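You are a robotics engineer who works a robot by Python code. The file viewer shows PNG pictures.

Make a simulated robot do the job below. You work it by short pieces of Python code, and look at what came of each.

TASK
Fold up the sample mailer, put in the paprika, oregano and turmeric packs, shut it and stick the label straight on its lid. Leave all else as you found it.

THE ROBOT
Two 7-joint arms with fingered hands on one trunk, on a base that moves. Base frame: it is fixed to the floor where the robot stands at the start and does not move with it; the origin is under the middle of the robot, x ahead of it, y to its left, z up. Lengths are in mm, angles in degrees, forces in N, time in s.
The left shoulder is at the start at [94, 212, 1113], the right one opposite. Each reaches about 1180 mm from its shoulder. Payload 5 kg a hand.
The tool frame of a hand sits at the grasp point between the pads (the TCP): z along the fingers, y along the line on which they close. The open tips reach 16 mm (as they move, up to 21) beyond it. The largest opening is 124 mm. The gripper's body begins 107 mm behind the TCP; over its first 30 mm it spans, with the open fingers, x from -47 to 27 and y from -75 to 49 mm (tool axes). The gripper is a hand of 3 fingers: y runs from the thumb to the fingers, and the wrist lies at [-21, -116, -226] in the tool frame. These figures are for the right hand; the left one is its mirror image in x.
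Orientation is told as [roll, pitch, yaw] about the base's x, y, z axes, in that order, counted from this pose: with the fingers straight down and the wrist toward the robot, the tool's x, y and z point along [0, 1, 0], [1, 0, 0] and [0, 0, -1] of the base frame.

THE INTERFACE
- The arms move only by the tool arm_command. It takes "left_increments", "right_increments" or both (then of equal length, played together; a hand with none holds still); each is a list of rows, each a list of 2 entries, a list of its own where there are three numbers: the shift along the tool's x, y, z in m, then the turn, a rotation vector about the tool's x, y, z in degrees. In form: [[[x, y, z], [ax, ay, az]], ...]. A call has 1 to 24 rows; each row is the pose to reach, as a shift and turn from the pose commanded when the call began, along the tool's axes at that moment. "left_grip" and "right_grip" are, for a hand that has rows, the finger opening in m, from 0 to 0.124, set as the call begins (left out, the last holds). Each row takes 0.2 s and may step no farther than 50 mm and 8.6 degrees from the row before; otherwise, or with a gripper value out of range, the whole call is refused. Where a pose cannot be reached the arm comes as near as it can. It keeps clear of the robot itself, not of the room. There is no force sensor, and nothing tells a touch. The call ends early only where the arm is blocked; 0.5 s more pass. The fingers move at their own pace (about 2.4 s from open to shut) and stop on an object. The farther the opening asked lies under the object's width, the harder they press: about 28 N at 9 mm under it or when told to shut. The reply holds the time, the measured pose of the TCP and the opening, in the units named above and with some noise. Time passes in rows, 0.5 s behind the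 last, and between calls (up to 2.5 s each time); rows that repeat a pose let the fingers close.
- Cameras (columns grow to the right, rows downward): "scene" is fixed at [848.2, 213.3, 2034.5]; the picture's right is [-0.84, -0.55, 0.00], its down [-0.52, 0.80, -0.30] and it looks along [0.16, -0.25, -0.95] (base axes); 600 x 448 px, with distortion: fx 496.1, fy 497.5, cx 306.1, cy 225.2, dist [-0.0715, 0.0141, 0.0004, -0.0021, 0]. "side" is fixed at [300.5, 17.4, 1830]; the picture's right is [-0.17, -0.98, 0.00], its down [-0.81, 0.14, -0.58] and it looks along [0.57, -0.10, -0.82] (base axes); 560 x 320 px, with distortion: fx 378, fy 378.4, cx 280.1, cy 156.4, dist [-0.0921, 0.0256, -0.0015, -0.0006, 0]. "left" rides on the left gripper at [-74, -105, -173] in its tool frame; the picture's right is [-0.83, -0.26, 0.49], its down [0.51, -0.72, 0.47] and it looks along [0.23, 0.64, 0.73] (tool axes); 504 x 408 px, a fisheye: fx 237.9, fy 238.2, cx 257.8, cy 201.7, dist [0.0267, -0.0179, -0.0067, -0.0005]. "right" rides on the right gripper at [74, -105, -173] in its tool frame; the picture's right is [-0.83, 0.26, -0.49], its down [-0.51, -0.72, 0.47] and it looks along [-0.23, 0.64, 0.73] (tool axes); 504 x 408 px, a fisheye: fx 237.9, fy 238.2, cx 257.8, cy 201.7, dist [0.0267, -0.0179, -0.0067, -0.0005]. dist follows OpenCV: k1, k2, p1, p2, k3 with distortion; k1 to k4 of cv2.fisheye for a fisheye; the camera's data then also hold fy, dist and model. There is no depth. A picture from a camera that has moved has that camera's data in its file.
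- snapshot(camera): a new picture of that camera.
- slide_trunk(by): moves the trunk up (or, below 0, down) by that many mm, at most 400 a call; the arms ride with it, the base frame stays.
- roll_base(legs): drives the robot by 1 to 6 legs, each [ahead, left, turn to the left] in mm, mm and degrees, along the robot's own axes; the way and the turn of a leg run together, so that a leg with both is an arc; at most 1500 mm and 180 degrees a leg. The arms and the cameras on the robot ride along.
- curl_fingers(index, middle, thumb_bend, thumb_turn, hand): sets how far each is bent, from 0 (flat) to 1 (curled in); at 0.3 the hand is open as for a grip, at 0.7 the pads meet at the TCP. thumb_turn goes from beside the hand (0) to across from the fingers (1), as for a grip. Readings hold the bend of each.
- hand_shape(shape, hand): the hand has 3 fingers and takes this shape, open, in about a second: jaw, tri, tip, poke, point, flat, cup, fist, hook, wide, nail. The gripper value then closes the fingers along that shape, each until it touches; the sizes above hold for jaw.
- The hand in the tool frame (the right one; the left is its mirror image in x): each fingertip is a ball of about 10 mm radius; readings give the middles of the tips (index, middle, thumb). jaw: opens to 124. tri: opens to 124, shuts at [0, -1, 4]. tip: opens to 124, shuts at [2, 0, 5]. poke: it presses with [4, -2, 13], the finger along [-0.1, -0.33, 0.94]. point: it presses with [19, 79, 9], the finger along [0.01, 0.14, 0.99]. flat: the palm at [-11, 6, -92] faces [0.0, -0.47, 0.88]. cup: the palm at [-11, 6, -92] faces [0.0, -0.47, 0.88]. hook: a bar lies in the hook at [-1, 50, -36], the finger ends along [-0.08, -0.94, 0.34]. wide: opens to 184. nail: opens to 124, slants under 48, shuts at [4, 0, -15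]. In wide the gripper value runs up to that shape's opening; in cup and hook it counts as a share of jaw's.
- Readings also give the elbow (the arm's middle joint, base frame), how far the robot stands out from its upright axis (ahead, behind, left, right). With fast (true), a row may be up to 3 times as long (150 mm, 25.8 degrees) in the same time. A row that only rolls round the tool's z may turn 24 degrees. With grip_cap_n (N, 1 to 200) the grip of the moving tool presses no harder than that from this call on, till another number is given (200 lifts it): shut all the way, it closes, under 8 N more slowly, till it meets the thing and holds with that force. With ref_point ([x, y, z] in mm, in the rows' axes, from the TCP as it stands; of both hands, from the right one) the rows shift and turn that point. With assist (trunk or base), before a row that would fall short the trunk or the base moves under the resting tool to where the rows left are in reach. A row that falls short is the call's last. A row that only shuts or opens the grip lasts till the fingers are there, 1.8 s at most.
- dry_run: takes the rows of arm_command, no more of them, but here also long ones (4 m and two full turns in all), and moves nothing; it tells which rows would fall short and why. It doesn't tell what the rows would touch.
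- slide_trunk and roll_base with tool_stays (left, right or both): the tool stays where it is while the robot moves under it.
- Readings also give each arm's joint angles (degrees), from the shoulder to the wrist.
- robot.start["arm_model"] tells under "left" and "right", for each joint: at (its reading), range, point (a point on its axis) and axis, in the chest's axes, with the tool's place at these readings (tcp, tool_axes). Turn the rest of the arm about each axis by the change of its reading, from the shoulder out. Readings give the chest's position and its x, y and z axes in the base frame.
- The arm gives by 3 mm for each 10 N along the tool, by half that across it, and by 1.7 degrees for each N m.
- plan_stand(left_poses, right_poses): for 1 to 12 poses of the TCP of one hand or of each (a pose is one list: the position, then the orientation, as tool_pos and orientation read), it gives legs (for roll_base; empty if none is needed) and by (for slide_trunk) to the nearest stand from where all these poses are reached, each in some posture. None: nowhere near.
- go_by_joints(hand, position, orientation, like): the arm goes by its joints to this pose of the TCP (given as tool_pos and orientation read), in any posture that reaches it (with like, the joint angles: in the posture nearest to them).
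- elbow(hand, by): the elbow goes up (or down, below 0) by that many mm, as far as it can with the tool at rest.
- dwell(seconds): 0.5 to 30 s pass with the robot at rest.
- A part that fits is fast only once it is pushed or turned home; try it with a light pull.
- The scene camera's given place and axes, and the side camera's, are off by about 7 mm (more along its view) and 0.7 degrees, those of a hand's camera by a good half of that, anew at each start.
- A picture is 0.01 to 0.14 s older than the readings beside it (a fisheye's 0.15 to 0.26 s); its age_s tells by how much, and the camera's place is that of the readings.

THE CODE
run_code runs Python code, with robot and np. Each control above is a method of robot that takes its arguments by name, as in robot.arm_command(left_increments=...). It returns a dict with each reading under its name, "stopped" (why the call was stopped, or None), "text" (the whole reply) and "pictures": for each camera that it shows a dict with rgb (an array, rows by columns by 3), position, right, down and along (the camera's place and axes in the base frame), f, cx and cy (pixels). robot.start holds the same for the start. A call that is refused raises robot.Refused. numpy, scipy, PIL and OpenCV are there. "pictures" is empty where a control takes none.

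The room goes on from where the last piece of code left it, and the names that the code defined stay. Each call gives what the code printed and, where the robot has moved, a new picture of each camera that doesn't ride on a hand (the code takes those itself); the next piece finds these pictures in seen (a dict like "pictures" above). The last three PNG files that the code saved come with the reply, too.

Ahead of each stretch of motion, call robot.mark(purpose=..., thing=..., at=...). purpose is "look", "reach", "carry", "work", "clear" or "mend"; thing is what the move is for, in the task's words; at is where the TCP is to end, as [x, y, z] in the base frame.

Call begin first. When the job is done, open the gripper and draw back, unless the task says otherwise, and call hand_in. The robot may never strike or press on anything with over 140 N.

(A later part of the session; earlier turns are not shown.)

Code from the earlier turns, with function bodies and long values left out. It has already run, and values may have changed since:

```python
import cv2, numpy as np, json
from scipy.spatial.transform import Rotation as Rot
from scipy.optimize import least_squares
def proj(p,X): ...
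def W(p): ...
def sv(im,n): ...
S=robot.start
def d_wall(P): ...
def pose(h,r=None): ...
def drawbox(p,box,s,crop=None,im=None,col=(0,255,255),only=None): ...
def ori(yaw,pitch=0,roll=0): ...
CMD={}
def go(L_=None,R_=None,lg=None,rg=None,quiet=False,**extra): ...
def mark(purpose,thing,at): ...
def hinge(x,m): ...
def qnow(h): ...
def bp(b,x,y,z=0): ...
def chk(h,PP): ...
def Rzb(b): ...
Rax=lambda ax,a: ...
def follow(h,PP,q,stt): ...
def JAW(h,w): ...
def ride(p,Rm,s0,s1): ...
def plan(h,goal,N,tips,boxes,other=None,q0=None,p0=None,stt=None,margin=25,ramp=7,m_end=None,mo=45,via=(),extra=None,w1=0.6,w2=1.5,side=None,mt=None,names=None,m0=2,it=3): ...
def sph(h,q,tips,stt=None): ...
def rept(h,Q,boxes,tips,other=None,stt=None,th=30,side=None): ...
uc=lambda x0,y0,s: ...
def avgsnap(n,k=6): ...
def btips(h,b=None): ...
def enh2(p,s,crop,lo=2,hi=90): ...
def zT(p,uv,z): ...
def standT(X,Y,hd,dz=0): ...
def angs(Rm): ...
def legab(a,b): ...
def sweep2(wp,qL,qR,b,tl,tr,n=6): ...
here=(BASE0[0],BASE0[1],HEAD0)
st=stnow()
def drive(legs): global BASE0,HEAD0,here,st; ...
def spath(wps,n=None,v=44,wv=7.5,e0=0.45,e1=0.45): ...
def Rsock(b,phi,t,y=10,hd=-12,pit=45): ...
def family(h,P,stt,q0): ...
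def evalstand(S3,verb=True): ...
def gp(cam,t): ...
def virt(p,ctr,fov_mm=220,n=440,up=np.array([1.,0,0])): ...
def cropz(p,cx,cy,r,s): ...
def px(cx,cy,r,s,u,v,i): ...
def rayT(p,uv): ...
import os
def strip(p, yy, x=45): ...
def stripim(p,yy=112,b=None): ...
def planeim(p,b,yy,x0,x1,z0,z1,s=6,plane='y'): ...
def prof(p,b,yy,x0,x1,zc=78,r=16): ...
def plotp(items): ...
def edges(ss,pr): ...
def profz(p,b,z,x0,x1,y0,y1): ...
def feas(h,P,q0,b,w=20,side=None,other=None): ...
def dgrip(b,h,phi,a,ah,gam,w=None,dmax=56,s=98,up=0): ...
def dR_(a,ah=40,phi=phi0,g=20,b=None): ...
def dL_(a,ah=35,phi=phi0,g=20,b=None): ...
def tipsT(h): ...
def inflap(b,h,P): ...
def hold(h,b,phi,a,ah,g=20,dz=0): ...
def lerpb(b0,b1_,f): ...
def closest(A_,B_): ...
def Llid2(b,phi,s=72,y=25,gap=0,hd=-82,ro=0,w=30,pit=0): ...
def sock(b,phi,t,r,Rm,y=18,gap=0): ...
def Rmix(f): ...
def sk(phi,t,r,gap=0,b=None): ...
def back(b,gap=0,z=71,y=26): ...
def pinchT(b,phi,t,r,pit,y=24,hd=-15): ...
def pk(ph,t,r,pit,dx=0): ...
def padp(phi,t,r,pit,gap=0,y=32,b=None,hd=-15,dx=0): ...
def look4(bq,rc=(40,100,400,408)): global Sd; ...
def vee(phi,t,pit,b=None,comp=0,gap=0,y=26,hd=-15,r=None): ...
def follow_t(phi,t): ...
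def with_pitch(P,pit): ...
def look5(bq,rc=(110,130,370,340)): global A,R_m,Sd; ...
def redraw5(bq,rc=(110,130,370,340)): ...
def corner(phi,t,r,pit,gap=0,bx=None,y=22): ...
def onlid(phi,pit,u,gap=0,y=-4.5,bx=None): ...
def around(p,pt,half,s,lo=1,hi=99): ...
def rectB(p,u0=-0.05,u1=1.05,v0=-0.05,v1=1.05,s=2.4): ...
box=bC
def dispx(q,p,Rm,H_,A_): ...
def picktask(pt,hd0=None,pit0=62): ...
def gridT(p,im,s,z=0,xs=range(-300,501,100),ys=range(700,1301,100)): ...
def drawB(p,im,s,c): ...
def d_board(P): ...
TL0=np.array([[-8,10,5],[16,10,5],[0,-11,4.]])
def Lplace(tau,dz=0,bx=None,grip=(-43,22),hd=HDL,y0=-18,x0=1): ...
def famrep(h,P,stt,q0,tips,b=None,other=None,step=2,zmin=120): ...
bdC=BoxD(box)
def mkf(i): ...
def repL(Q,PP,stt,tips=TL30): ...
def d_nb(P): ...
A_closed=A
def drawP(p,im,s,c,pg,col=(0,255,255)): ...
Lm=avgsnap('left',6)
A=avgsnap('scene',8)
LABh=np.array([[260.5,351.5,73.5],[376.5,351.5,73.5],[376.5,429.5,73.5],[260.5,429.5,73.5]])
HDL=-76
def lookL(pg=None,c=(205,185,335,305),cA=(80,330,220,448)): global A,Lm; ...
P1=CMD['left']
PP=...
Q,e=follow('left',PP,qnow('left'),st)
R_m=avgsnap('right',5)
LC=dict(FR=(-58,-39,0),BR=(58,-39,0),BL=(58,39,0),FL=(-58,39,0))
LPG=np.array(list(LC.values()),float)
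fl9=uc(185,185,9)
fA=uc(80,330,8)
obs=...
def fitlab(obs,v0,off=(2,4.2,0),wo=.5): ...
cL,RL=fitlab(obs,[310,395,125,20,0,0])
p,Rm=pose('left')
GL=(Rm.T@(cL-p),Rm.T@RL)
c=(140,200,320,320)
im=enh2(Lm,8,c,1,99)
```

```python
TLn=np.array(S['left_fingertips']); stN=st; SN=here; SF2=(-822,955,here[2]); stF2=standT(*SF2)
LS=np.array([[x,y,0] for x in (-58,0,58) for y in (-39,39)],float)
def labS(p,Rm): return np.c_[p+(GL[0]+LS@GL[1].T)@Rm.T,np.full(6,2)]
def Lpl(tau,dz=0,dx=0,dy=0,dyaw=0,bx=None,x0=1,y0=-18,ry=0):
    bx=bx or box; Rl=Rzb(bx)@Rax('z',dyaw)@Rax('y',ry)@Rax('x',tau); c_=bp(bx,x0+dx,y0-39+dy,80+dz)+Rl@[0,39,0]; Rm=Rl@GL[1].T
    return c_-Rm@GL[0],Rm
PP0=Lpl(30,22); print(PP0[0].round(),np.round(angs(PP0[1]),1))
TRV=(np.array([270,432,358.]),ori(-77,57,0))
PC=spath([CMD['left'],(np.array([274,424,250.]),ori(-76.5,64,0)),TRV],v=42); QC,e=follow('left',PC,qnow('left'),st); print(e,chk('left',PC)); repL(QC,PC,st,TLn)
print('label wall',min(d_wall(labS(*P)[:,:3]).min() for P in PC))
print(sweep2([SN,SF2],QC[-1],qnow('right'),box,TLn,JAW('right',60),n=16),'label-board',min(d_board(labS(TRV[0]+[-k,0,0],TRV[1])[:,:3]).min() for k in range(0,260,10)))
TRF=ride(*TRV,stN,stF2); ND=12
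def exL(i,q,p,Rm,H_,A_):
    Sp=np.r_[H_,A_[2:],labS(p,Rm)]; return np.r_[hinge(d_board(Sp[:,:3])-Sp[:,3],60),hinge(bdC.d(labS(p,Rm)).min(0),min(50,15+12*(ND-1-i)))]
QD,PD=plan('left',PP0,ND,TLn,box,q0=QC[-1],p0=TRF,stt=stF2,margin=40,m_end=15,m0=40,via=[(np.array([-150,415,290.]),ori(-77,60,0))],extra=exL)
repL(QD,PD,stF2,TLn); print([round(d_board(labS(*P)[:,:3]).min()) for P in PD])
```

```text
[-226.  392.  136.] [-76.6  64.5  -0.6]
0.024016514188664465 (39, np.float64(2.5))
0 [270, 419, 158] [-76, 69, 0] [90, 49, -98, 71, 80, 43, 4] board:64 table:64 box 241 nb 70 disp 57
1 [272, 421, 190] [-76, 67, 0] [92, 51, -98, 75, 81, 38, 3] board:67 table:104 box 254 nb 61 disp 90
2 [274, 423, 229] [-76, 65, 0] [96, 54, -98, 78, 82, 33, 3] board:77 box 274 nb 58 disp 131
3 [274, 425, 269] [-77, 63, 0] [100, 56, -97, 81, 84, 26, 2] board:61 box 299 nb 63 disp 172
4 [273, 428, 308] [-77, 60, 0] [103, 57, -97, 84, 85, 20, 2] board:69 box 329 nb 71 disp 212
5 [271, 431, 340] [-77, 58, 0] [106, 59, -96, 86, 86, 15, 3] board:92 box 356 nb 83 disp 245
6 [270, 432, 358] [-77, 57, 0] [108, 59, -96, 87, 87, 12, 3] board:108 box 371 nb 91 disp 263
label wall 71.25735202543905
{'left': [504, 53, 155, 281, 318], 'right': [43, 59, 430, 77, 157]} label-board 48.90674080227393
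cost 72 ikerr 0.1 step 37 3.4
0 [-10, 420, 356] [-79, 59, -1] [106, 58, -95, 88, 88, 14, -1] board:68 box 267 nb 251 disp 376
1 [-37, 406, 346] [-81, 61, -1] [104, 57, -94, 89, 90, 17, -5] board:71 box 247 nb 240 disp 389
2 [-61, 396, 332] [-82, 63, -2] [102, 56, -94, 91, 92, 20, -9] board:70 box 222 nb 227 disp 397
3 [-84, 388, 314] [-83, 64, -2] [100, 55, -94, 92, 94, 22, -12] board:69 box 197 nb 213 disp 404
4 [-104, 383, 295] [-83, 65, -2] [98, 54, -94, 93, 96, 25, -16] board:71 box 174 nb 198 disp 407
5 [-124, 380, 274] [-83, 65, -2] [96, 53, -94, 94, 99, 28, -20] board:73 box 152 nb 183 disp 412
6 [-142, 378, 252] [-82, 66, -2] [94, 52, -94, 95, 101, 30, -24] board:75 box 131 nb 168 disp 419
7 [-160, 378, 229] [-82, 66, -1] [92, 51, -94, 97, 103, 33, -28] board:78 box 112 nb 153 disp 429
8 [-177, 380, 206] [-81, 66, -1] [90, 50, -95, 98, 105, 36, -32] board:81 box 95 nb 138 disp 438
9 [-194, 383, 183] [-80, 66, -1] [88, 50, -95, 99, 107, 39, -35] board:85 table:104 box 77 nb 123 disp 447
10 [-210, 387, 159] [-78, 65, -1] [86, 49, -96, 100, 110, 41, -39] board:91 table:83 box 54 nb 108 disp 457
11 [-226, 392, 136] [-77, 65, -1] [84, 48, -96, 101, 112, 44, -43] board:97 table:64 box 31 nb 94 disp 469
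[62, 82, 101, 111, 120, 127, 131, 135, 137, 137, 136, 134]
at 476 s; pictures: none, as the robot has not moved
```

```python
TR60=np.array(S['right_fingertips'])
def Rpr(y,h,bx=None,x=-4.5,hd=None,pit=None):
    bx=bx or box; v=TR60[0]-TR60[2]; hd=-np.degrees(np.arctan2(v[0],v[1])) if hd is None else hd; pit=np.degrees(np.arctan2(v[2],v[1])) if pit is None else pit
    Rm=Rzb(bx)@ori(hd,pit,0); return bp(bx,x,y,80+h)-Rm@((TR60[0]+TR60[2])/2),Rm
PRp=Rpr(-49.4,14.8); PRw=Rpr(-85,42); print(PRp[0].round(),np.round(angs(PRp[1]),1),(PRp[0]+TR60@PRp[1].T).round(1))
R0=ride(*CMD['right'],stN,stF2)
RD=spath([R0,(np.array([-262,335,168.]),ori(-10,11,0)),PRw],n=9); RD+=[RD[-1]]*(ND-9)
QRD,e=follow('right',RD+[PRp],qnow('right'),stF2); print(e)
OL=[np.r_[sph('left',q,TLn,stF2),labS(*P)] for q,P in zip(QD,PD)]
qLp=follow('left',[Lpl(30,0)],QD[-1],stF2)[0][0]; OL.append(sph('left',qLp,TLn,stF2))
rept('right',QRD,box,TR60,other=OL,stt=stF2,th=20)
```

```text
[-183.  344.   99.] [-5.7  1.6  0. ] [[-143.1  348.2   94.8]
 [-144.5  324.3   95.1]
 [-223.8  347.6   94.8]]
Traceback (most recent call last):
  File "code448", line 7, in <module>
    RD=spath([R0,(np.array([-262,335,168.]),ori(-10,11,0)),PRw],n=9); RD+=[RD[-1]]*(ND-9)
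                                            ~~~^^^^^^^^^^
  File "code14", line 74, in ori
    return Rot.from_euler('z',yaw,degrees=True).as_matrix()@Rot.from_euler('x',-roll,degrees=True).as_matrix()@Rot.from_euler('y',-pitch,degrees=True).as_matrix()@R0
           ~~~~~~~~~~~~~~~~~~~~~~~~~~~~~~~~~~~~~~~~~~~~~~~~~~~~~~~~~~~~~~~~~~~~~~~~~~~~~~~~~~~~~~~~~~~~~~~~~~~~~~~~~~~~~~~~~~~~~~~~~~~~~~~~~~~~~~~~~~~~~~~~~~~~~~~^~~
ValueError: setting an array element with a sequence. The requested array has an inhomogeneous shape after 2 dimensions. The detected shape was (2, 3) + inhomogeneous part.
at 476 s; pictures: none, as the robot has not moved
```

```python
R0=np.array([[0,1,0],[1,0,0],[0,0,-1.]]).T
import types
used=set()
def names(co):
    s=set(co.co_names)
    for k in co.co_consts:
        if isinstance(k,types.CodeType): s|=names(k)
    return s
for fn in 'go incs pad upd show err pose qnow tipsT mark ori angs path spath bp Rzb ppt panelX follow ik fk state sph envc drive restand stnow standT stand legab proj ray zT W T plan opt2 posesQ nullv handmodel avgsnap ride rel'.split():
    used|=names(globals()[fn].__code__)
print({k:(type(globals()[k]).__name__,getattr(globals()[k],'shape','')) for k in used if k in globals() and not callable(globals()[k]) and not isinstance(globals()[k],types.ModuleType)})
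print(np.round(angs(pose('left')[1]),1),S['left_orientation'],np.round(angs(ori(-76,70,0)),1))
```

```text
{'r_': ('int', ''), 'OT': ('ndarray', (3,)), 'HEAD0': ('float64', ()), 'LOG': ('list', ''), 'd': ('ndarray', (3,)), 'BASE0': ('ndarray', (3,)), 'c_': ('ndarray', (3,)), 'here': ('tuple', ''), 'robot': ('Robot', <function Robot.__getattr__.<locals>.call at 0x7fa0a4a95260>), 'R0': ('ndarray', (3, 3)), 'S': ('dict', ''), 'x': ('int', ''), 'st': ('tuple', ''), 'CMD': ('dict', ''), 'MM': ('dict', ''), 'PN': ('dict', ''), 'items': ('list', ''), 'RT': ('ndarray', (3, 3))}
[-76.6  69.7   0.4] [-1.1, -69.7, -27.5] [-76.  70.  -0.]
at 476 s; pictures: none, as the robot has not moved
```

```python
Rs=ride(*CMD['right'],stN,stF2)
RD=spath([Rs,(np.array([-262,335,168.]),ori(-10,11,0)),PRw],n=9); RD+=[RD[-1]]*(ND-9)
QRD,e=follow('right',RD+[PRp],qnow('right'),stF2); print(e)
OL=[np.r_[sph('left',q,TLn,stF2),labS(*P)] for q,P in zip(QD,PD)]
qLp=follow('left',[Lpl(30,0)],QD[-1],stF2)[0][0]; OL.append(sph('left',qLp,TLn,stF2))
rept('right',QRD,box,TR60,other=OL,stt=stF2,th=20)
```

```text
0.23673185266409855
0 [-106, -21, 179] [128, 31, -125, 103, 41, -24, 74]  | 
1 [-100, -37, 176] [130, 29, -129, 99, 46, -21, 72]  | 
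2 [-91, -54, 172] [133, 25, -134, 95, 53, -15, 68]  | 
3 [-77, -66, 165] [136, 18, -143, 90, 64, -7, 65]  | 
4 [-61, -76, 157] [133, 17, -140, 85, 97, -10, 29] oth:68 | 
5 [-44, -82, 148] [128, 18, -133, 79, 104, -17, 17] oth:30 | 
6 [-27, -87, 138] [124, 17, -128, 74, 108, -22, 9] oth:-5 | 
7 [-12, -89, 131] [121, 16, -125, 69, 110, -25, 4] oth:9 | 
8 [-4, -89, 126] [120, 15, -124, 67, 111, -27, 2] oth:-4 | 
9 [-4, -89, 126] [120, 15, -124, 67, 111, -27, 2] oth:9 | 
10 [-4, -89, 126] [120, 15, -124, 67, 111, -27, 2] oth:11 | 
11 [-4, -89, 126] [120, 15, -124, 67, 111, -27, 2] oth:24 | 
12 [-4, -53, 99] [121, 13, -129, 71, 107, -22, 11] oth:13 | lid:5#13
at 476 s; pictures: none, as the robot has not moved
```

```python
famrep('right',PRp,stF2,QRD[-1],TR60,other=OL[-1],step=3,zmin=200)
Sp=sph('right',QRD[-1],TR60,stF2); D=np.linalg.norm(Sp[:,None,:3]-OL[-1][None,:,:3],axis=2)-Sp[:,None,3]-OL[-1][None,:,3]
for k in np.argsort(D.ravel())[:8]: i,j=np.unravel_index(k,D.shape); print(i,j,round(D[i,j]),Sp[i].round(),OL[-1][j].round())
```

```text
   elb [-720, 441, 202] [75, 9, -42, 71, 44, -71, -6] shelf:124 lim 32 oth 13
   elb [-736, 406, 240] [80, 14, -54, 71, 52, -65, 0] shelf:110 lim 37 oth 13
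   elb [-746, 379, 283] [87, 17, -66, 71, 60, -59, 5] shelf:97 lim 40 oth 13
   elb [-749, 360, 330] [93, 19, -79, 71, 68, -52, 9] shelf:87 lim 42 oth 13
   elb [-745, 350, 379] [101, 20, -91, 71, 75, -45, 12] shelf:78 lim 43 oth 13
   elb [-736, 348, 428] [108, 19, -103, 71, 84, -38, 14] shelf:77 lim 42 oth 13
   elb [-722, 355, 474] [114, 17, -115, 71, 93, -31, 14] shelf:83 lim 32 oth 13
   elb [-704, 369, 515] [120, 14, -126, 71, 103, -24, 12] shelf:93 lim 21 oth 13
   elb [-685, 386, 545] [124, 10, -135, 71, 116, -19, 7] shelf:101 lim 12 oth 13
   elb [-670, 402, 565] [127, 7, -141, 71, 130, -15, -1] shelf:110 lim 6 oth 13
   hand shelf:143 board:138 wall:555 table:85
25 13 13 [-229.  348.  113.   13.] [-232.  384.  116.   10.]
24 13 15 [-232.  349.  127.   12.] [-232.  384.  116.   10.]
23 12 18 [-237.  350.  142.   13.] [-235.  390.  131.   11.]
24 12 19 [-232.  349.  127.   12.] [-235.  390.  131.   11.]
23 13 20 [-237.  350.  142.   13.] [-232.  384.  116.   10.]
22 11 21 [-230.  350.  163.   18.] [-238.  397.  146.   12.]
25 19 22 [-229.  348.  113.   13.] [-210.  389.  119.   10.]
25 12 22 [-229.  348.  113.   13.] [-235.  390.  131.   11.]
at 476 s; pictures: none, as the robot has not moved
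```

```python
PRw=Rpr(-92,42,x=8); PRp=Rpr(-49.4,14.8,x=8)
def exR(i,q,p,Rm,H_,A_): return np.r_[hinge(q[2],-132)*2,hinge(-14-q[5],0)*2]
QRD,RD=plan('right',PRw,9,TR60,box,q0=qnow('right'),p0=Rs,stt=stF2,margin=30,m0=30,via=[(np.array([-262,335,165.]),ori(-10,11,0))],extra=exR)
QRD=np.r_[QRD,[QRD[-1]]*(ND-9)]; RD+=[RD[-1]]*(ND-9); OR=[sph('right',q,TR60,stF2) for q in QRD]
def exL(i,q,p,Rm,H_,A_):
    Sp=np.r_[H_,A_[2:],labS(p,Rm)]; o=OR[i]; Ls=labS(p,Rm)
    return np.r_[hinge(d_board(Sp[:,:3])-Sp[:,3],60),hinge(bdC.d(Ls).min(0),min(50,15+12*(ND-1-i))),hinge((np.linalg.norm(Ls[:,None,:3]-o[None,:,:3],axis=2)-o[None,:,3]).min(1),min(40,18+10*(ND-1-i))),[.4*hinge(p[1],min(420,392+6*(ND-1-i)))]]
QD,PD=plan('left',PP0,ND,TLn,box,other=OR,mo=45,q0=QC[-1],p0=TRF,stt=stF2,margin=40,m_end=15,m0=40,via=[(np.array([-150,425,290.]),ori(-77,60,0))],extra=exL)
OL=[np.r_[sph('left',q,TLn,stF2),labS(*P)] for q,P in zip(QD,PD)]
rept('right',QRD,box,TR60,other=OL,stt=stF2,th=20); repL(QD,PD,stF2,TLn)
mark('carry','label',PP0[0])
go(PC,None)
sw=sweep2([here,SF2],qnow('left'),qnow('right'),box,TLn,JAW('right',60),n=16); print(sw); assert min(sw['left'])>45 and min(sw['right'])>38
r=drive([legab(here,SF2)])
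lookL(pose('left')[0]+(GL[0]+LPG@GL[1].T)@pose('left')[1].T,c=(165,200,315,320),cA=(200,300,340,440))
```

```text
cost 568 ikerr 0.3 step 41 6.9
cost 75 ikerr 0.1 step 33 3.6
0 [-87, -38, 196] [129, 29, -125, 100, 42, -25, 74]  | 
1 [-64, -58, 211] [131, 26, -128, 95, 46, -24, 72]  | 
2 [-42, -73, 223] [133, 22, -130, 91, 52, -22, 69]  | 
3 [-22, -84, 230] [135, 18, -133, 86, 59, -20, 65] oth:65 | 
4 [-4, -92, 230] [136, 13, -138, 82, 69, -16, 60] oth:56 | 
5 [10, -97, 222] [136, 9, -141, 77, 84, -14, 49] oth:58 | 
6 [18, -101, 199] [132, 9, -139, 73, 97, -16, 32] oth:62 | 
7 [18, -100, 166] [126, 11, -131, 68, 106, -22, 16] oth:49 | 
8 [8, -96, 126] [119, 14, -123, 63, 113, -29, -1] oth:38 | 
9 [8, -96, 126] [119, 14, -123, 63, 113, -29, -1] oth:36 | 
10 [8, -96, 126] [119, 14, -123, 63, 113, -29, -1] oth:30 | 
11 [8, -96, 126] [119, 14, -123, 63, 113, -29, -1] oth:30 | 
0 [-9, 427, 358] [-79, 60, -1] [106, 59, -95, 89, 88, 15, -1] board:67 box 269 nb 251 disp 377
1 [-34, 422, 346] [-81, 61, -1] [104, 58, -94, 91, 90, 18, -4] board:66 box 250 nb 238 disp 387
2 [-55, 420, 327] [-82, 63, -1] [102, 58, -94, 93, 91, 20, -8] board:66 box 227 nb 222 disp 390
3 [-75, 420, 305] [-82, 63, -1] [100, 58, -94, 94, 93, 23, -11] board:67 box 202 nb 205 disp 392
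4 [-94, 420, 282] [-82, 64, -1] [97, 58, -94, 96, 95, 26, -15] board:68 box 176 nb 188 disp 394
5 [-113, 420, 258] [-82, 64, -1] [95, 57, -95, 97, 97, 29, -19] board:70 box 152 nb 171 disp 398
6 [-131, 420, 234] [-81, 65, -1] [93, 56, -95, 98, 100, 31, -23] board:73 box 129 nb 154 disp 404
7 [-149, 417, 212] [-81, 65, -1] [91, 55, -95, 99, 102, 34, -26] board:77 box 106 nb 140 disp 413
8 [-168, 413, 191] [-80, 65, -1] [89, 54, -96, 100, 104, 37, -31] board:80 table:116 box 86 nb 126 disp 425
9 [-187, 406, 172] [-79, 65, -1] [87, 52, -96, 100, 107, 39, -35] board:84 table:97 box 67 nb 114 disp 438
10 [-207, 399, 154] [-78, 65, -1] [86, 50, -96, 101, 109, 42, -39] board:90 table:79 box 49 nb 104 disp 453
11 [-226, 392, 136] [-77, 65, -1] [84, 48, -97, 101, 112, 44, -43] board:97 table:64 box 31 nb 95 disp 469
t 477.9 stopped: None base [160.2, 137.5, -0.7]
left T [267.2 430.8 356.8] [ -0.9 -56.7 -76.6] w 0.7 wide q [108  59 -96  86  86  11   4] elb [  97. 1099.  443.]
right T [-40.3 375.2 180. ] [  0.1 -16.2 -12.2] w 59.3 jaw q [ 127   33 -124  104   38  -26   76] elb [-606.  312.  556.]
  left meas-cmd [-2.8 -1.2 -1.2] [ 0.2  0.5 -0.3] tips [[-8, 5, 5], [15, 8, 4], [0, -10, 3]]
  right meas-cmd [-1.1 -2.2  0. ] [ 0.1 -0.2 -0. ] tips [[8, 39, 5], [-16, 40, 5], [0, -41, 3]]
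{'left': [502, 53, 157, 279, 318], 'right': [43, 57, 430, 74, 153]}
t 480.8 stopped: None base [-8.9, -39.2, -0.6]
left T [ 22.6 435.2 357. ] [ -0.8 -56.6 -76.8] w 0.7 wide q [108  59 -96  87  86  11   4] elb [-150. 1105.  442.]
right T [-285.5  380.8  178.5] [ -0.2 -16.1 -12.2] w 59.3 jaw q [ 127   33 -124  104   38  -26   76] elb [-854.  316.  557.]
  left meas-cmd [-3.9 -5.9 -1. ] [ 0.3  0.5 -0.5] tips [[-8, 5, 5], [15, 8, 4], [0, -10, 3]]
  right meas-cmd [-2.9 -5.2 -1.5] [-0.2 -0.1 -0.2] tips [[8, 39, 5], [-16, 40, 5], [0, -41, 3]]
None (np.float64(-817.9892184317226), np.float64(956.0906281935638), np.float64(-48.7850625633431))
at 481 s; pictures: scene, side, a.png, b.png
```

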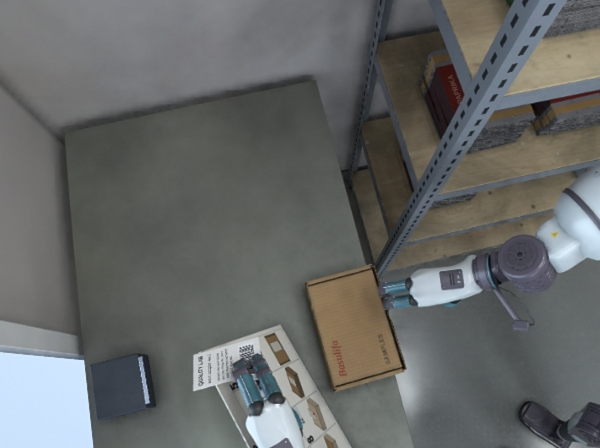

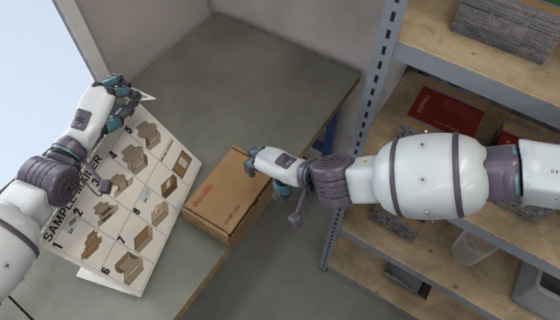

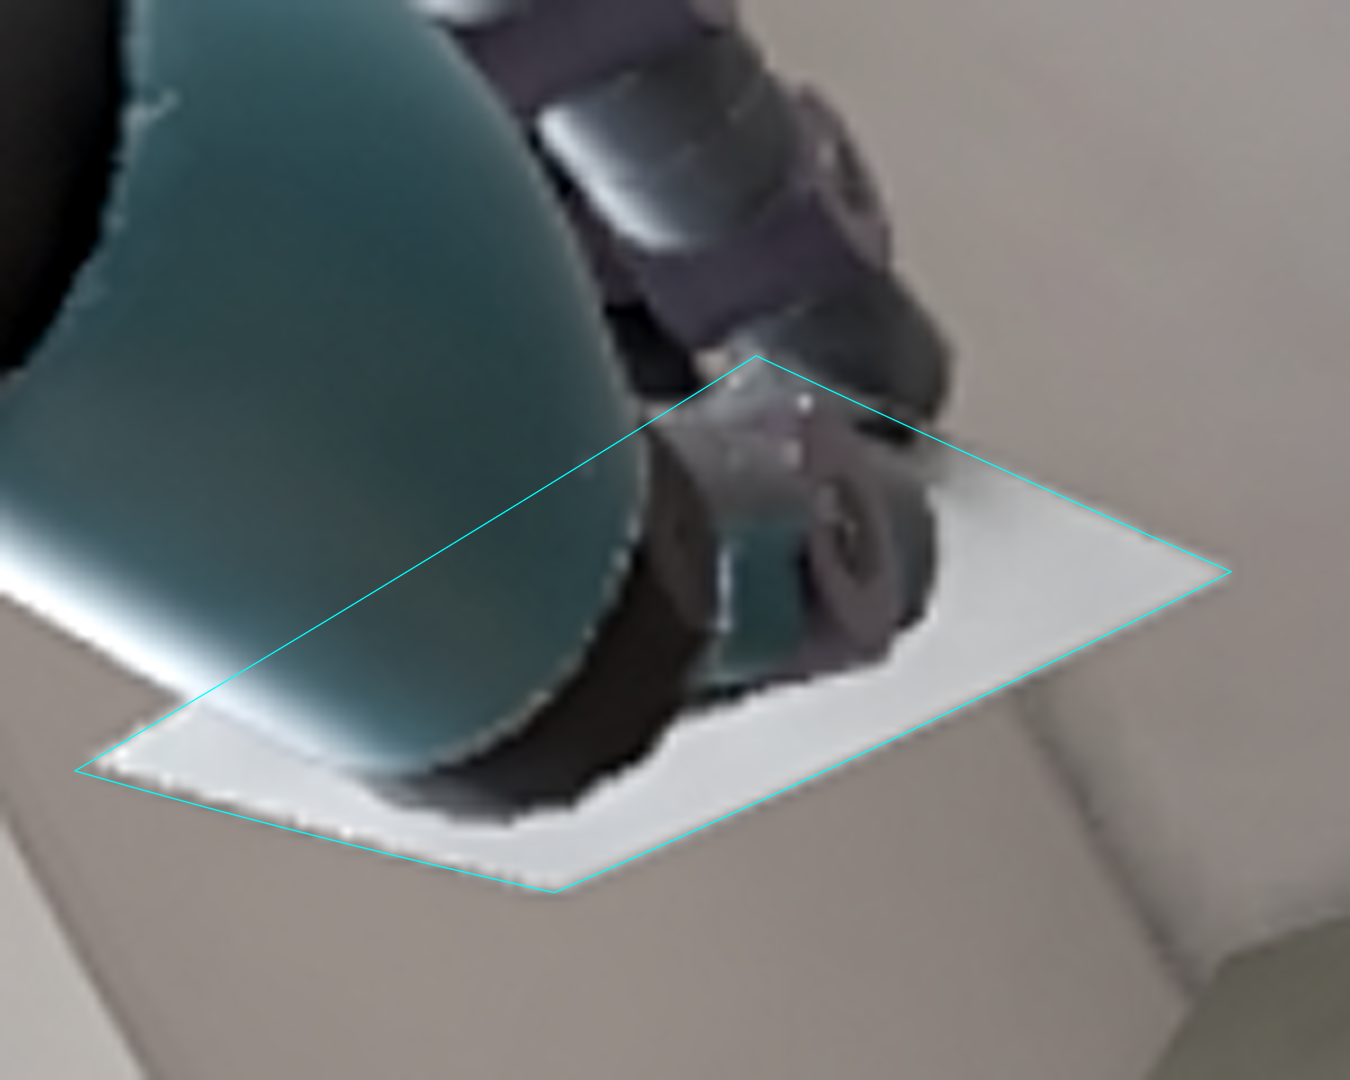

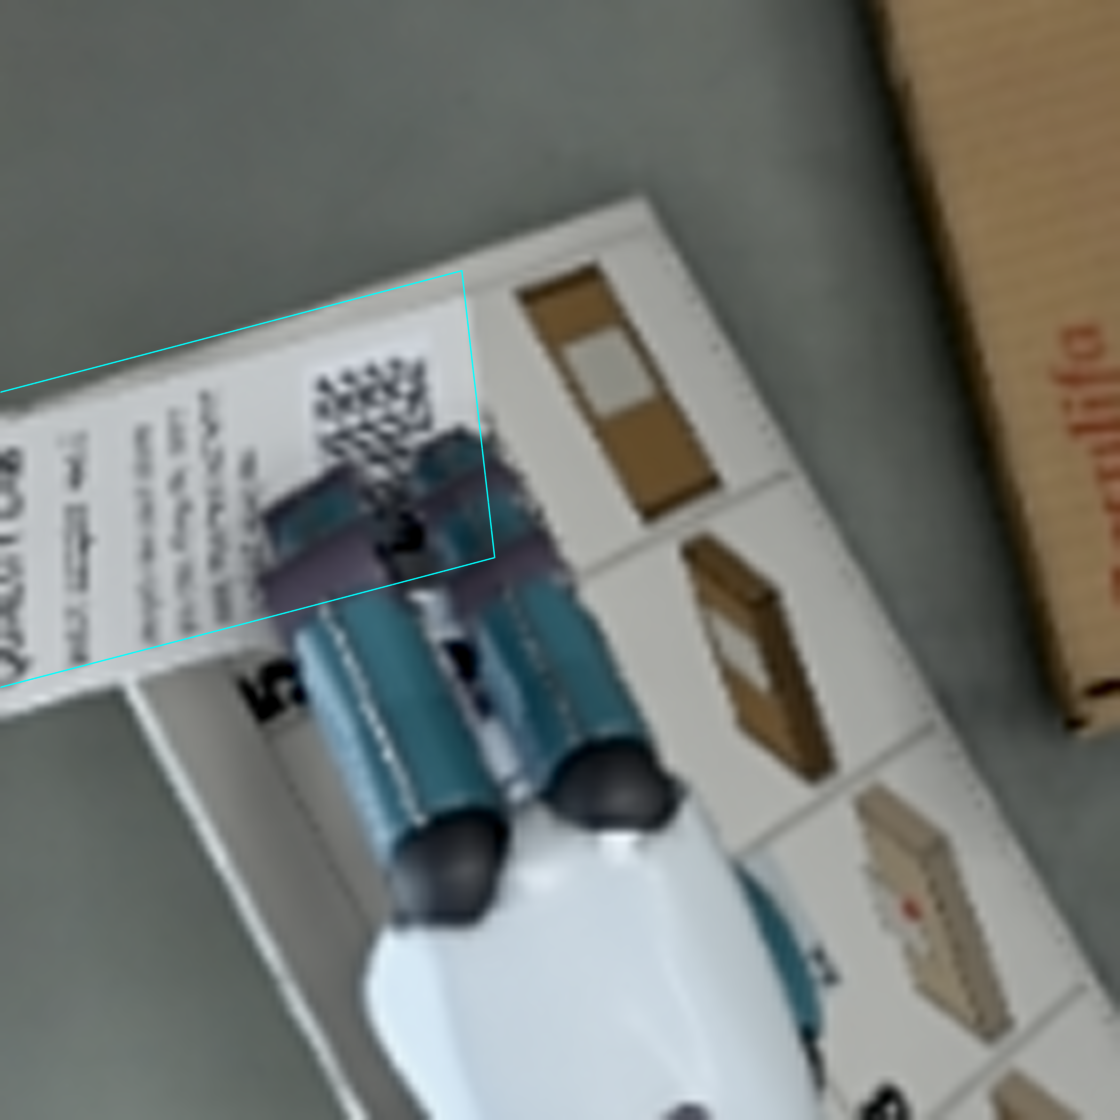

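```python
for h in CMD: CMD[h]=(CMD[h][0]+[-1.5,-3.8,0],CMD[h][1])
best=None
for pv in (10,14,18):
  for zv in (150,165,180):
    for hv in (-14,-8):
        RD=spath([CMD['right'],(np.array([-228,322,zv]),ori(hv,pv,0)),PRw],n=9,e0=.7); Q,e=follow('right',RD,qnow('right'),st)
        stp=np.abs(np.diff(np.r_[[qnow('right')],Q],axis=0)).max(); sc_=stp+2*max(-136-Q[:,2].min(),0)
        if best is None or sc_<best[0]: best=(sc_,RD,Q,(pv,zv,hv,stp))
_,RD,QRD,inf=best; print(inf,chk('right',RD))
QRD=np.r_[QRD,[QRD[-1]]*(ND-9)]; RD+=[RD[-1]]*(ND-9); OR=[sph('right',q,TR60,st) for q in QRD]
QD,PD=plan('left',PP0,ND,TLn,box,other=OR,mo=45,p0=CMD['left'],margin=40,m_end=15,m0=40,via=[(np.array([-150,425,290.]),ori(-77,60,0))],extra=exL)
PD=spath([CMD['left']]+PD[1::2],n=ND,e0=.5,e1=.45); QD,e=follow('left',PD,qnow('left'),st); print(e,chk('left',PD))
OL=[np.r_[sph('left',q,TLn,st),labS(*P)] for q,P in zip(QD,PD)]
rept('right',QRD,box,TR60,other=OL,th=20); repL(QD,PD,st,TLn)
```

```text
(10, 150, -14, np.float64(33.441045009840344)) (20, np.float64(3.4))
cost 78 ikerr 0.1 step 36 3.2
0.23972814096917305 (34, np.float64(3.6))
0 [-98, -26, 176] [127, 31, -125, 102, 41, -25, 75]  | 
1 [-88, -40, 170] [128, 28, -128, 98, 45, -22, 73]  | 
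2 [-75, -54, 163] [129, 25, -131, 94, 50, -19, 71]  | 
3 [-61, -67, 156] [130, 21, -134, 90, 56, -16, 69]  | 
4 [-46, -77, 149] [132, 16, -141, 85, 65, -11, 65]  | 
5 [-31, -84, 142] [131, 14, -140, 79, 98, -11, 32] oth:61 | 
6 [-14, -90, 135] [124, 16, -131, 73, 106, -20, 14] oth:42 | 
7 [0, -94, 129] [120, 15, -125, 67, 110, -26, 5] oth:45 | 
8 [9, -96, 126] [119, 14, -123, 64, 112, -28, 0] oth:36 | 
9 [9, -96, 126] [119, 14, -123, 64, 112, -28, 0] oth:33 | 
10 [9, -96, 126] [119, 14, -123, 64, 112, -28, 0] oth:30 | 
11 [9, -96, 126] [119, 14, -123, 64, 112, -28, 0] oth:30 | 
0 [9, 431, 358] [-78, 58, 0] [106, 59, -94, 88, 88, 13, 0] board:64 box 276 nb 253 disp 364
1 [-18, 422, 355] [-80, 61, -1] [104, 58, -94, 90, 89, 17, -4] board:64 box 261 nb 243 disp 381
2 [-41, 420, 332] [-80, 63, -2] [101, 58, -93, 92, 93, 20, -10] board:61 box 233 nb 222 disp 382
3 [-59, 420, 304] [-80, 64, -2] [98, 58, -93, 94, 95, 24, -15] board:61 box 202 nb 202 disp 378
4 [-76, 420, 275] [-79, 64, -3] [96, 57, -93, 95, 98, 27, -19] board:60 box 170 nb 182 disp 375
5 [-94, 419, 247] [-79, 65, -3] [93, 57, -94, 96, 100, 30, -23] board:62 box 141 nb 163 disp 377
6 [-114, 417, 220] [-78, 65, -2] [91, 56, -94, 97, 102, 33, -27] board:65 box 114 nb 146 disp 383
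7 [-137, 413, 196] [-78, 65, -2] [89, 54, -95, 98, 104, 36, -31] board:69 box 90 nb 130 disp 396
8 [-162, 408, 174] [-78, 65, -2] [87, 53, -95, 99, 107, 38, -35] board:75 table:101 box 69 nb 116 disp 414
9 [-189, 401, 155] [-77, 65, -1] [85, 51, -96, 100, 109, 41, -39] board:83 table:82 box 50 nb 105 disp 436
10 [-213, 396, 142] [-77, 65, -1] [84, 49, -96, 101, 111, 43, -42] board:91 table:69 box 37 nb 97 disp 457
11 [-226, 392, 136] [-77, 65, -1] [83, 48, -96, 101, 112, 44, -43] board:96 table:64 box 31 nb 94 disp 469
at 481 s; pictures: none, as the robot has not moved
```

```python
mark('carry','label',PP0[0])
go(PD,RD)
def labT(): p,Rm=pose('left'); return p+(GL[0]+LPG@GL[1].T)@Rm.T
def look6(bq,pg=None,lc=(150,130,440,380),rc=(120,90,400,360),cA=(295,250,420,395)):
    global A,Lm,R_m
    A=avgsnap('scene',10); Lm=avgsnap('left',6); R_m=avgsnap('right',6); redraw6(bq,pg,lc,rc,cA)
def redraw6(bq,pg=None,lc=(150,130,440,380),rc=(120,90,400,360),cA=(295,250,420,395)):
    for n in 'abc':
        if os.path.exists(n+'.png'): os.remove(n+'.png')
    for p_,nm,c_,s_ in ((A,'a.png',cA,8),(Lm,'b.png',lc,4.5),(R_m,'c.png',rc,4.5)):
        im=enh2(p_,s_,c_,1,98)
        if bq: drawbox(p_,bq,s_,c_,im=im,only=['lid','F'])
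        if pg is not None: drawP(p_,im,s_,c_,pg,(255,0,255))
        sv(im,nm)
look6(box,labT())
```

```text
t 483.8 stopped: None base [-8.9, -39.2, -0.6]
left T [-228.6  391.3  135.5] [  0.7 -64.2 -77.8] w 0.0 wide q [ 84  48 -96 102 112  44 -43] elb [-171. 1039.  301.]
right T [-171.8  300.6  127.9] [ 0.1 -2.  -6. ] w 59.3 jaw q [ 116   16 -118   65  106  -31    3] elb [-708.  357.  496.]
  left meas-cmd [-2.5 -0.8 -0.2] [ 0.3  0.4 -0.5] tips [[-9, 5, 5], [16, 8, 4], [0, -10, 3]]
  right meas-cmd [-1.7 -0.9  1.7] [ 0.1 -0.4 -0.2] tips [[8, 39, 5], [-16, 40, 5], [0, -41, 3]]
at 484 s; pictures: scene, side, a.png, b.png, c.png
```

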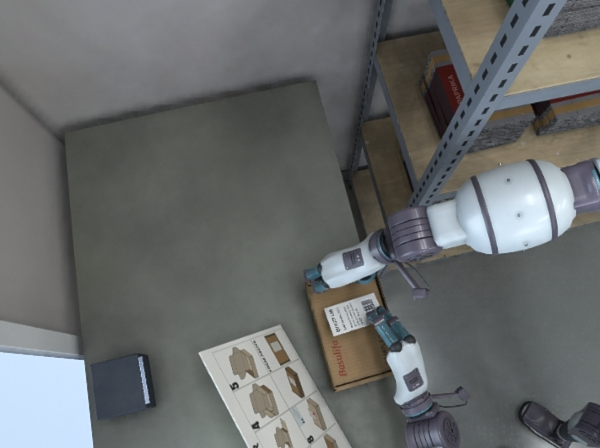

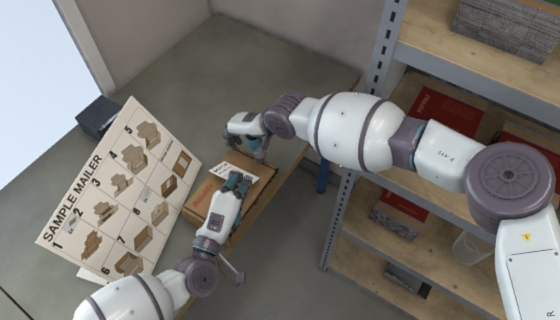

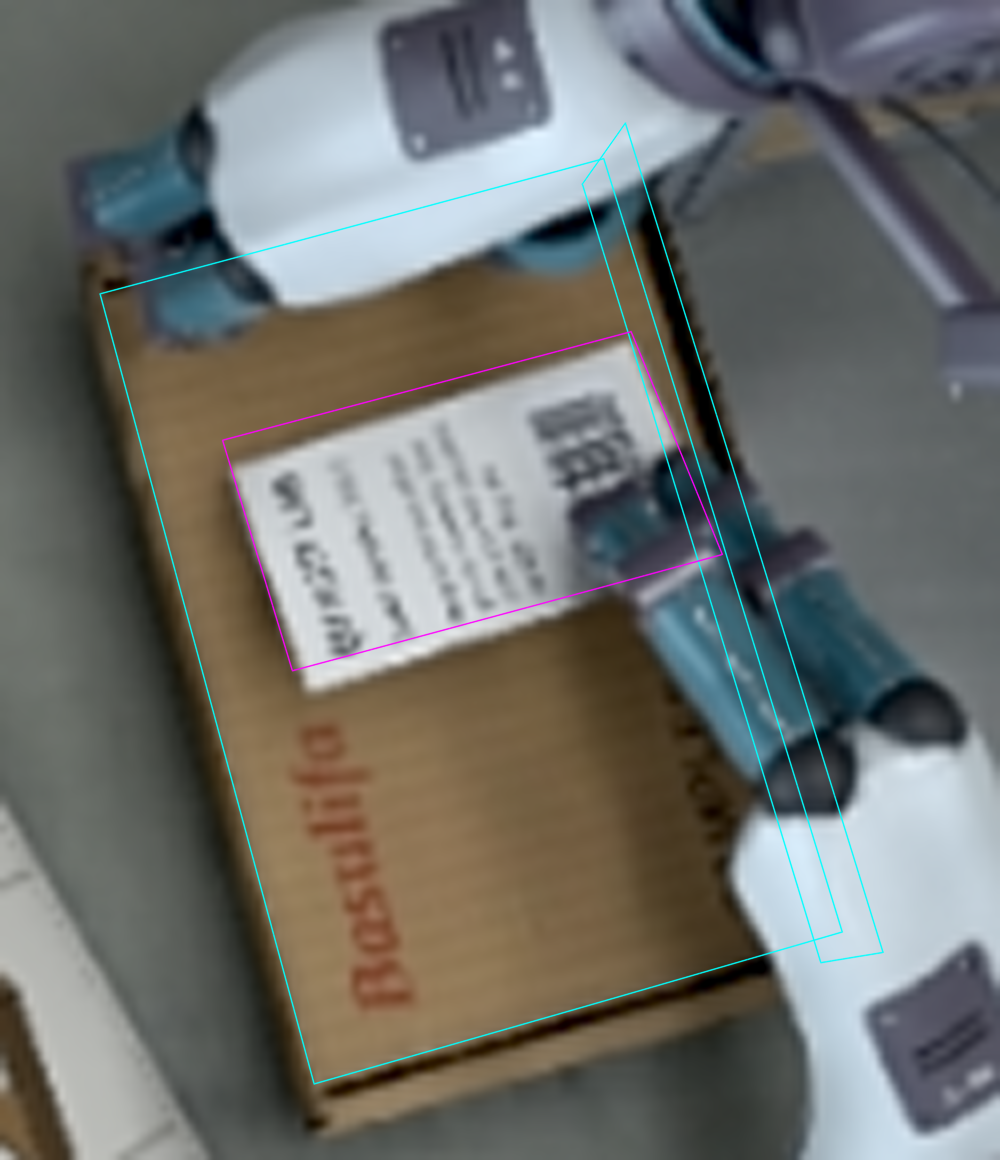

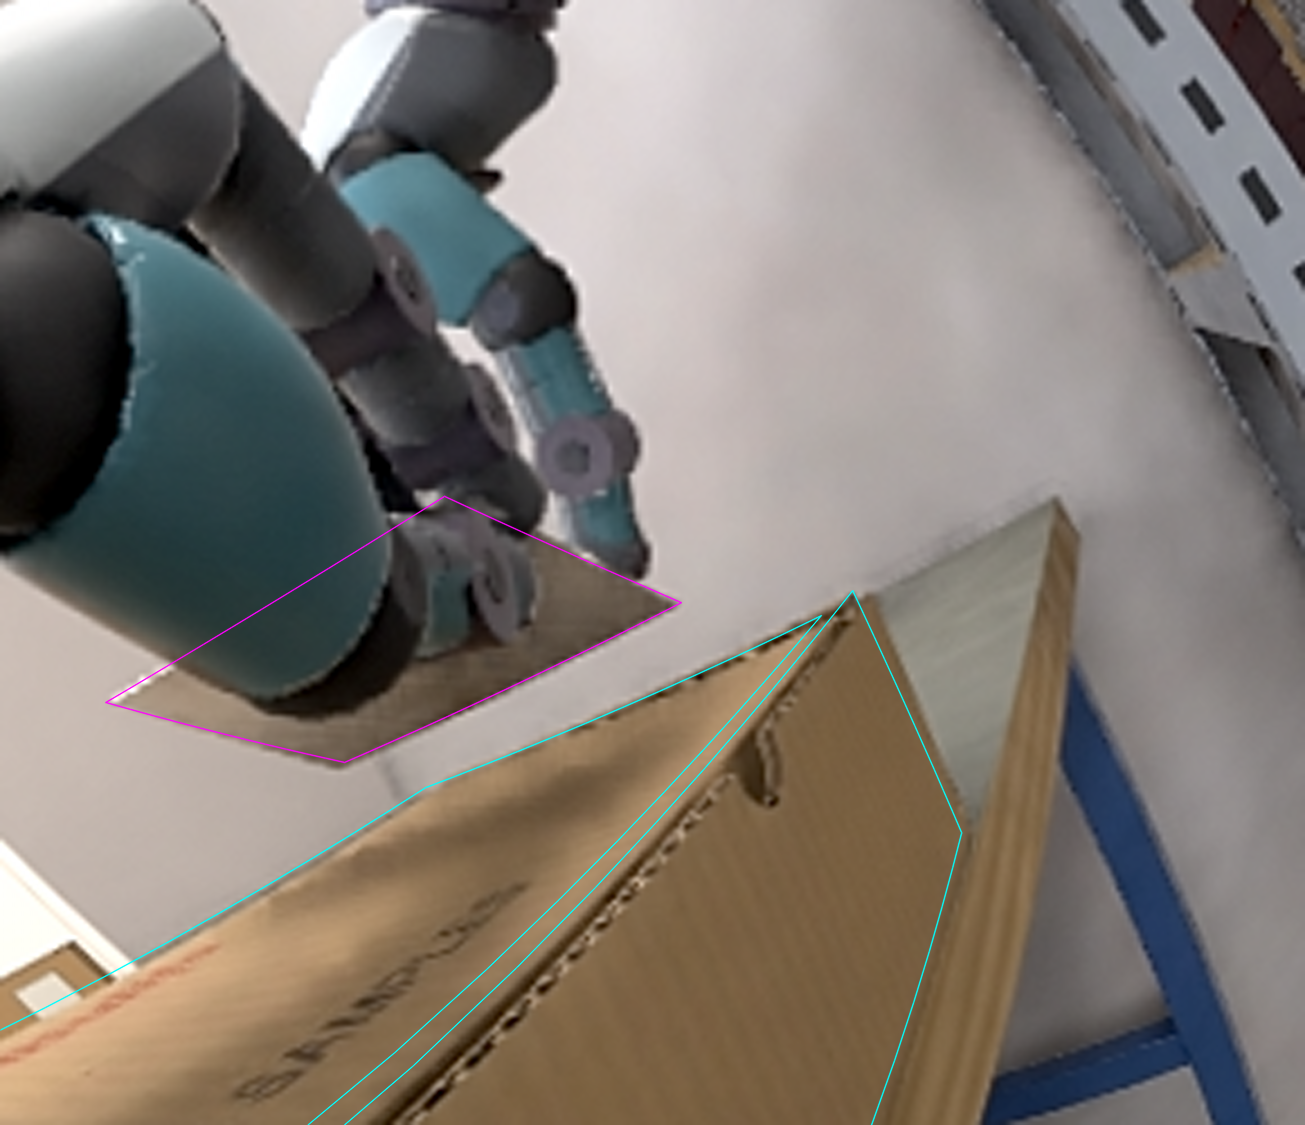

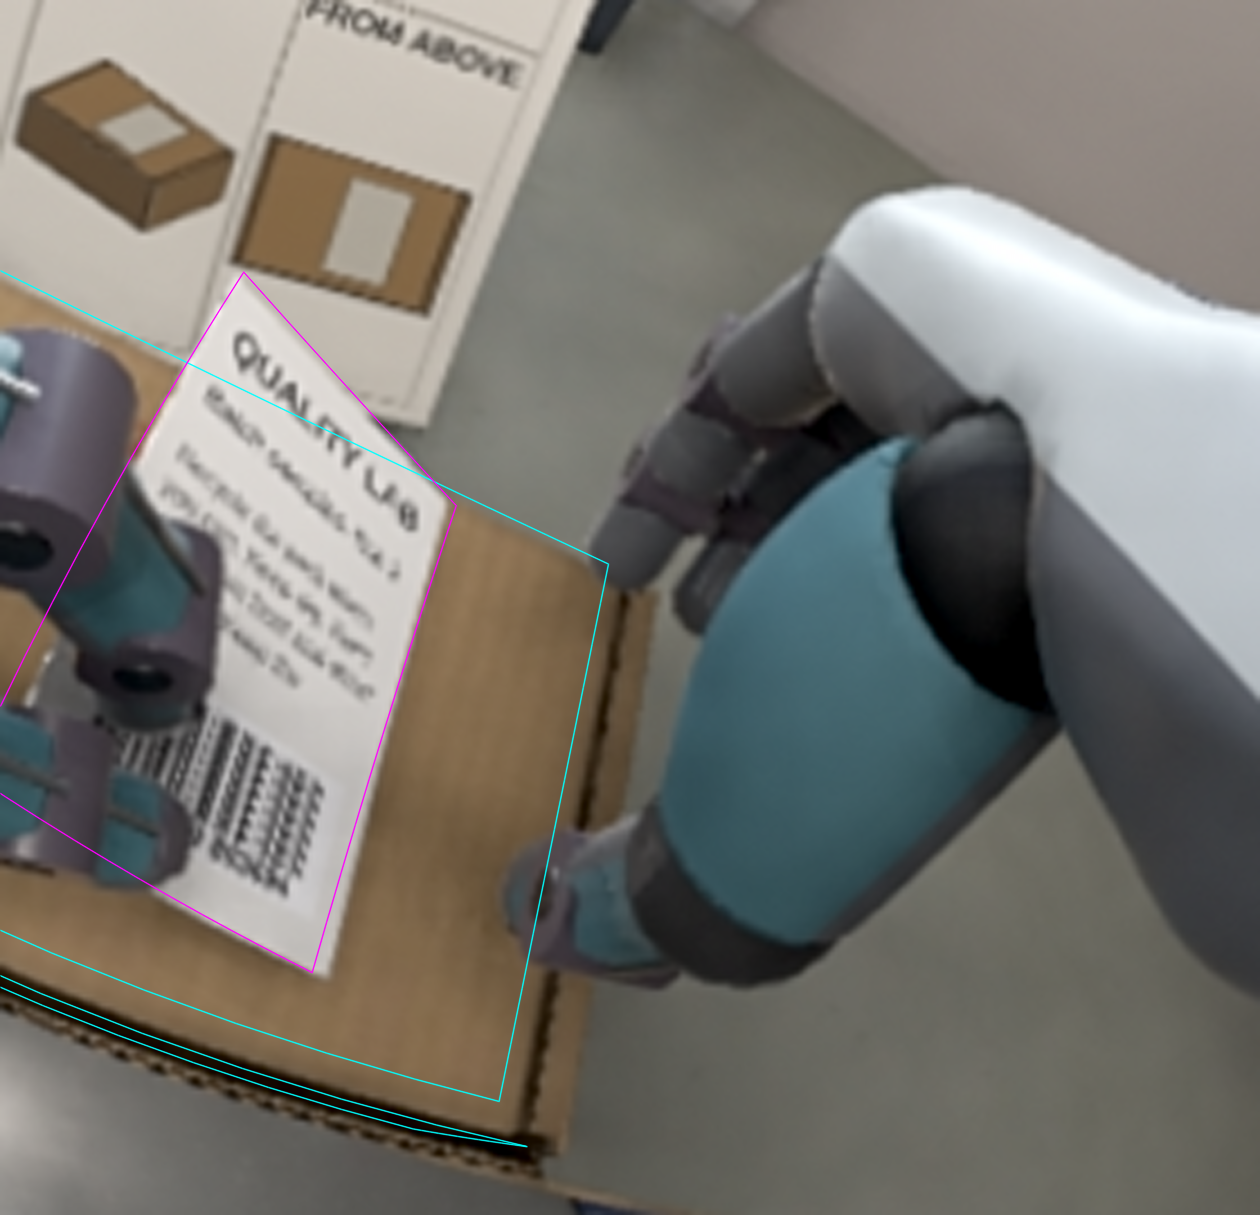

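```python
from scipy.ndimage import map_coordinates
def edgepts(p,a,b_,mode='step',sgn=1,half=3.5,n=24,ch=None):
    g=np.array(p['rgb'],float); g=g.mean(2) if ch is None else g[...,ch]
    P=np.array(a,float)+(np.array(b_,float)-a)*np.linspace(0,1,n)[:,None]; uv=proj(p,W(P)); t=np.gradient(uv,axis=0); t/=np.linalg.norm(t,axis=1)[:,None]; nn=np.c_[-t[:,1],t[:,0]]
    s=np.arange(-half,half+.01,.1); out=[]
    for u,t_,n_ in zip(uv,t,nn):
        pr=np.mean([map_coordinates(g,[(u+k*t_)[1]+s*n_[1],(u+k*t_)[0]+s*n_[0]],order=3) for k in (-1,0,1)],0)
        k=np.argmin(pr) if mode=='dark' else np.argmax(np.abs(np.gradient(pr)) if sgn==0 else sgn*np.gradient(pr)); out.append(u+s[k]*n_)
    return np.array(out)
def lineT(p,pts,z,ax,bx=None):
    bx=bx or box; P=np.array([np.ravel(zT(p,u,z)) for u in pts]); L_=(P-[*bx['c'],0])@Rzb(bx); u,v=(L_[:,0],L_[:,1]) if ax=='x' else (L_[:,1],L_[:,0]); m=np.ones(len(u),bool)
    for it in range(3):
        k=np.polyfit(u[m],v[m],1); r=v-np.polyval(k,u); m=np.abs(r)<max(2*r[m].std(),.15)
    return round(k[1],1),round(np.degrees(np.arctan(k[0]))*(1 if ax=='x' else -1),2),round(r[m].std(),2),int(m.sum())
B_=lambda x,y,z=80:bp(box,x,y,z)
for nm,p_ in (('closed',A_closed),('now',A)):
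    print(nm,'gapL',lineT(p_,edgepts(p_,B_(-65 if nm=='closed' else -35,112),B_(68,112),'dark'),79,'x'),'gapR',lineT(p_,edgepts(p_,B_(-65,-112),B_(68,-112),'dark'),79,'x') if nm=='closed' else '')
p_=A_closed; print('front lid edge',lineT(p_,edgepts(p_,B_(-72,-100),B_(-72,100),'step',0,2.5),79,'y'),'hinge',lineT(p_,edgepts(p_,B_(77,-100),B_(77,100),'step',0,2.5),79,'y'))
lt=labT(); print(lt.round(1)); zr=lt[:2,2].mean(); off=np.array([0,4.5,0])
print('label R edge scene',lineT(A,edgepts(A,lt[0]*.93+lt[1]*.07+off,lt[0]*.07+lt[1]*.93+off,'step',0,ch=2),zr,'x'))
print('label L edge scene',lineT(A,edgepts(A,lt[3]*.55+lt[2]*.45+off,lt[3]*.07+lt[2]*.93+off,'step',0,ch=2),lt[2:,2].mean(),'x'))
print('corners',[((np.ravel(zT(A,uc(295,250,8)(*uv),z))-[*box['c'],0])@Rzb(box)).round(1) for uv,z in (((627,342),lt[0,2]),((231,467),lt[1,2]),((305,693),lt[2,2]))])
print('R cam: label R',lineT(R_m,edgepts(R_m,lt[0]*.95+lt[1]*.05,lt[0]*.05+lt[1]*.95,'step',0,5,ch=2),zr,'x'),'gapR',lineT(R_m,edgepts(R_m,B_(-68,-114),B_(60,-114),'dark',half=6),79,'x'),'front',lineT(R_m,edgepts(R_m,B_(-76,-105),B_(-76,0),'dark',half=7),79,'y'))
print('model: label R edge',[((q-[*box['c'],0])@Rzb(box)).round(1) for q in lt])
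```

```text
closed gapL (np.float64(113.4), np.float64(-0.01), np.float64(0.1), 21) gapR (np.float64(-111.1), np.float64(0.02), np.float64(0.11), 22)
now gapL (np.float64(113.4), np.float64(0.04), np.float64(0.09), 20) gapR 
front lid edge (np.float64(-74.7), np.float64(-0.0), np.float64(0.16), 22) hinge (np.float64(77.2), np.float64(-0.05), np.float64(0.24), 20)
[[-239.1  339.3  101.6]
 [-123.1  339.2  100.9]
 [-122.8  406.5  140.3]
 [-238.8  406.7  141. ]]
label R edge scene (np.float64(-52.4), np.float64(2.25), np.float64(0.14), 24)
label L edge scene (np.float64(13.4), np.float64(2.15), np.float64(0.09), 19)
corners [array([-58.5, -54.8, 101.6]), array([ 55.3, -50.6, 100.9]), array([ 54.8,  15.4, 140.3])]
R cam: label R (np.float64(-58.7), np.float64(2.29), np.float64(0.1), 21) gapR (np.float64(-116.9), np.float64(-0.0), np.float64(0.17), 18) front (np.float64(-82.3), np.float64(-0.02), np.float64(0.07), 18)
model: label R edge [array([-60.2, -57.5, 101.6]), array([ 55.8, -58.5, 100.9]), array([ 56.6,   8.8, 140.3]), array([-59.4,   9.8, 141. ])]
at 484 s; pictures: none, as the robot has not moved
```

```python
p,Rm=pose('left'); cL=p+Rm@GL[0]; RLm=Rm@GL[1]
RLm=Rax('z',2.75)@RLm; GL=(GL[0],Rm.T@RLm)          # measured yaw in the hand
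def moveLab(P,piv,dR,dp): return (piv+dR@(P[0]-piv)+dp,dR@P[1])
lt=labT(); piv=lt[:2].mean(0); dR=Rax('z',-2.25)@Rax('y',-1.0)
G1=moveLab(CMD['left'],piv,dR,np.array([2.3,-2.5,-16.5]))
PPl=spath([CMD['left'],G1],n=4,e0=.6,e1=.5); PPl+=[PPl[-1]]
oR3=np.array([1.7,.9,-1.5]); yR=-53.4
def RP(y,h): P=Rpr(y,h,x=6); return (P[0]+oR3,P[1])
PPr=spath([CMD['right'],RP(yR-18,35),RP(yR-2,27)],n=5,e0=.6,e1=.5)
QLl,_=follow('left',PPl,qnow('left'),st); QRr,_=follow('right',PPr,qnow('right'),st)
print([closest(sph('right',a,TR60),np.r_[sph('left',b_,TLn),labS(*P)]) for a,b_,P in zip(QRr,QLl,PPl)])
mark('carry','label',G1[0])
go(PPl,PPr)
look6(None,labT()); lt=labT(); print(lt.round(1)); zr=lt[:2,2].mean()
print('label R edge scene',lineT(A,edgepts(A,lt[0]*.93+lt[1]*.07+off,lt[0]*.07+lt[1]*.93+off,'step',0,ch=2),zr,'x'))
print('label L edge scene',lineT(A,edgepts(A,lt[3]*.55+lt[2]*.45+off,lt[3]*.07+lt[2]*.93+off,'step',0,ch=2),lt[2:,2].mean(),'x'))
print('R cam: label R',lineT(R_m,edgepts(R_m,lt[0]*.95+lt[1]*.05,lt[0]*.05+lt[1]*.95,'step',0,5,ch=2),zr,'x'),'front',lineT(R_m,edgepts(R_m,B_(-76,-105),B_(-76,0),'dark',half=7),79,'y'))
print(btips('right',box))
```

```text
[(27, 13, 44), (21, 13, 44), (17, 13, 44), (14, 13, 44), (12, 13, 44)]
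t 485.2 stopped: None base [-8.9, -39.2, -0.6]
left T [-226.2  393.5  119.9] [  2.5 -64.5 -81.2] w 0.0 wide q [ 83  48 -97  99 107  43 -39] elb [-174. 1042.  296.]
right T [-172.3  337.   108.9] [ 0.1 -2.  -6. ] w 59.3 jaw q [ 118   14 -122   70  101  -27   12] elb [-704.  359.  505.]
  left meas-cmd [-4.   2.   1.6] [ 0.2  0.5 -0. ] tips [[-9, 5, 5], [16, 7, 4], [-1, -11, 3]]
  right meas-cmd [-1.6 -2.  -0.8] [ 0.1 -0.4 -0.2] tips [[8, 39, 5], [-16, 40, 5], [0, -41, 3]]
[[-236.3  338.9   86.1]
 [-120.3  340.7   87. ]
 [-121.6  408.2  126.1]
 [-237.6  406.4  125.2]]
label R edge scene (np.float64(-46.4), np.float64(0.1), np.float64(1.28), 20)
label L edge scene (np.float64(10.2), np.float64(-1.13), np.float64(0.12), 20)
R cam: label R (np.float64(-60.5), np.float64(0.28), np.float64(0.31), 19) front (np.float64(-82.0), np.float64(-0.18), np.float64(0.07), 24)
[[ 46.5 -56.7 105. ]
 [ 44.9 -80.5 105.3]
 [-34.2 -56.3 104.4]]
at 485 s; pictures: scene, side, a.png, b.png, c.png
```

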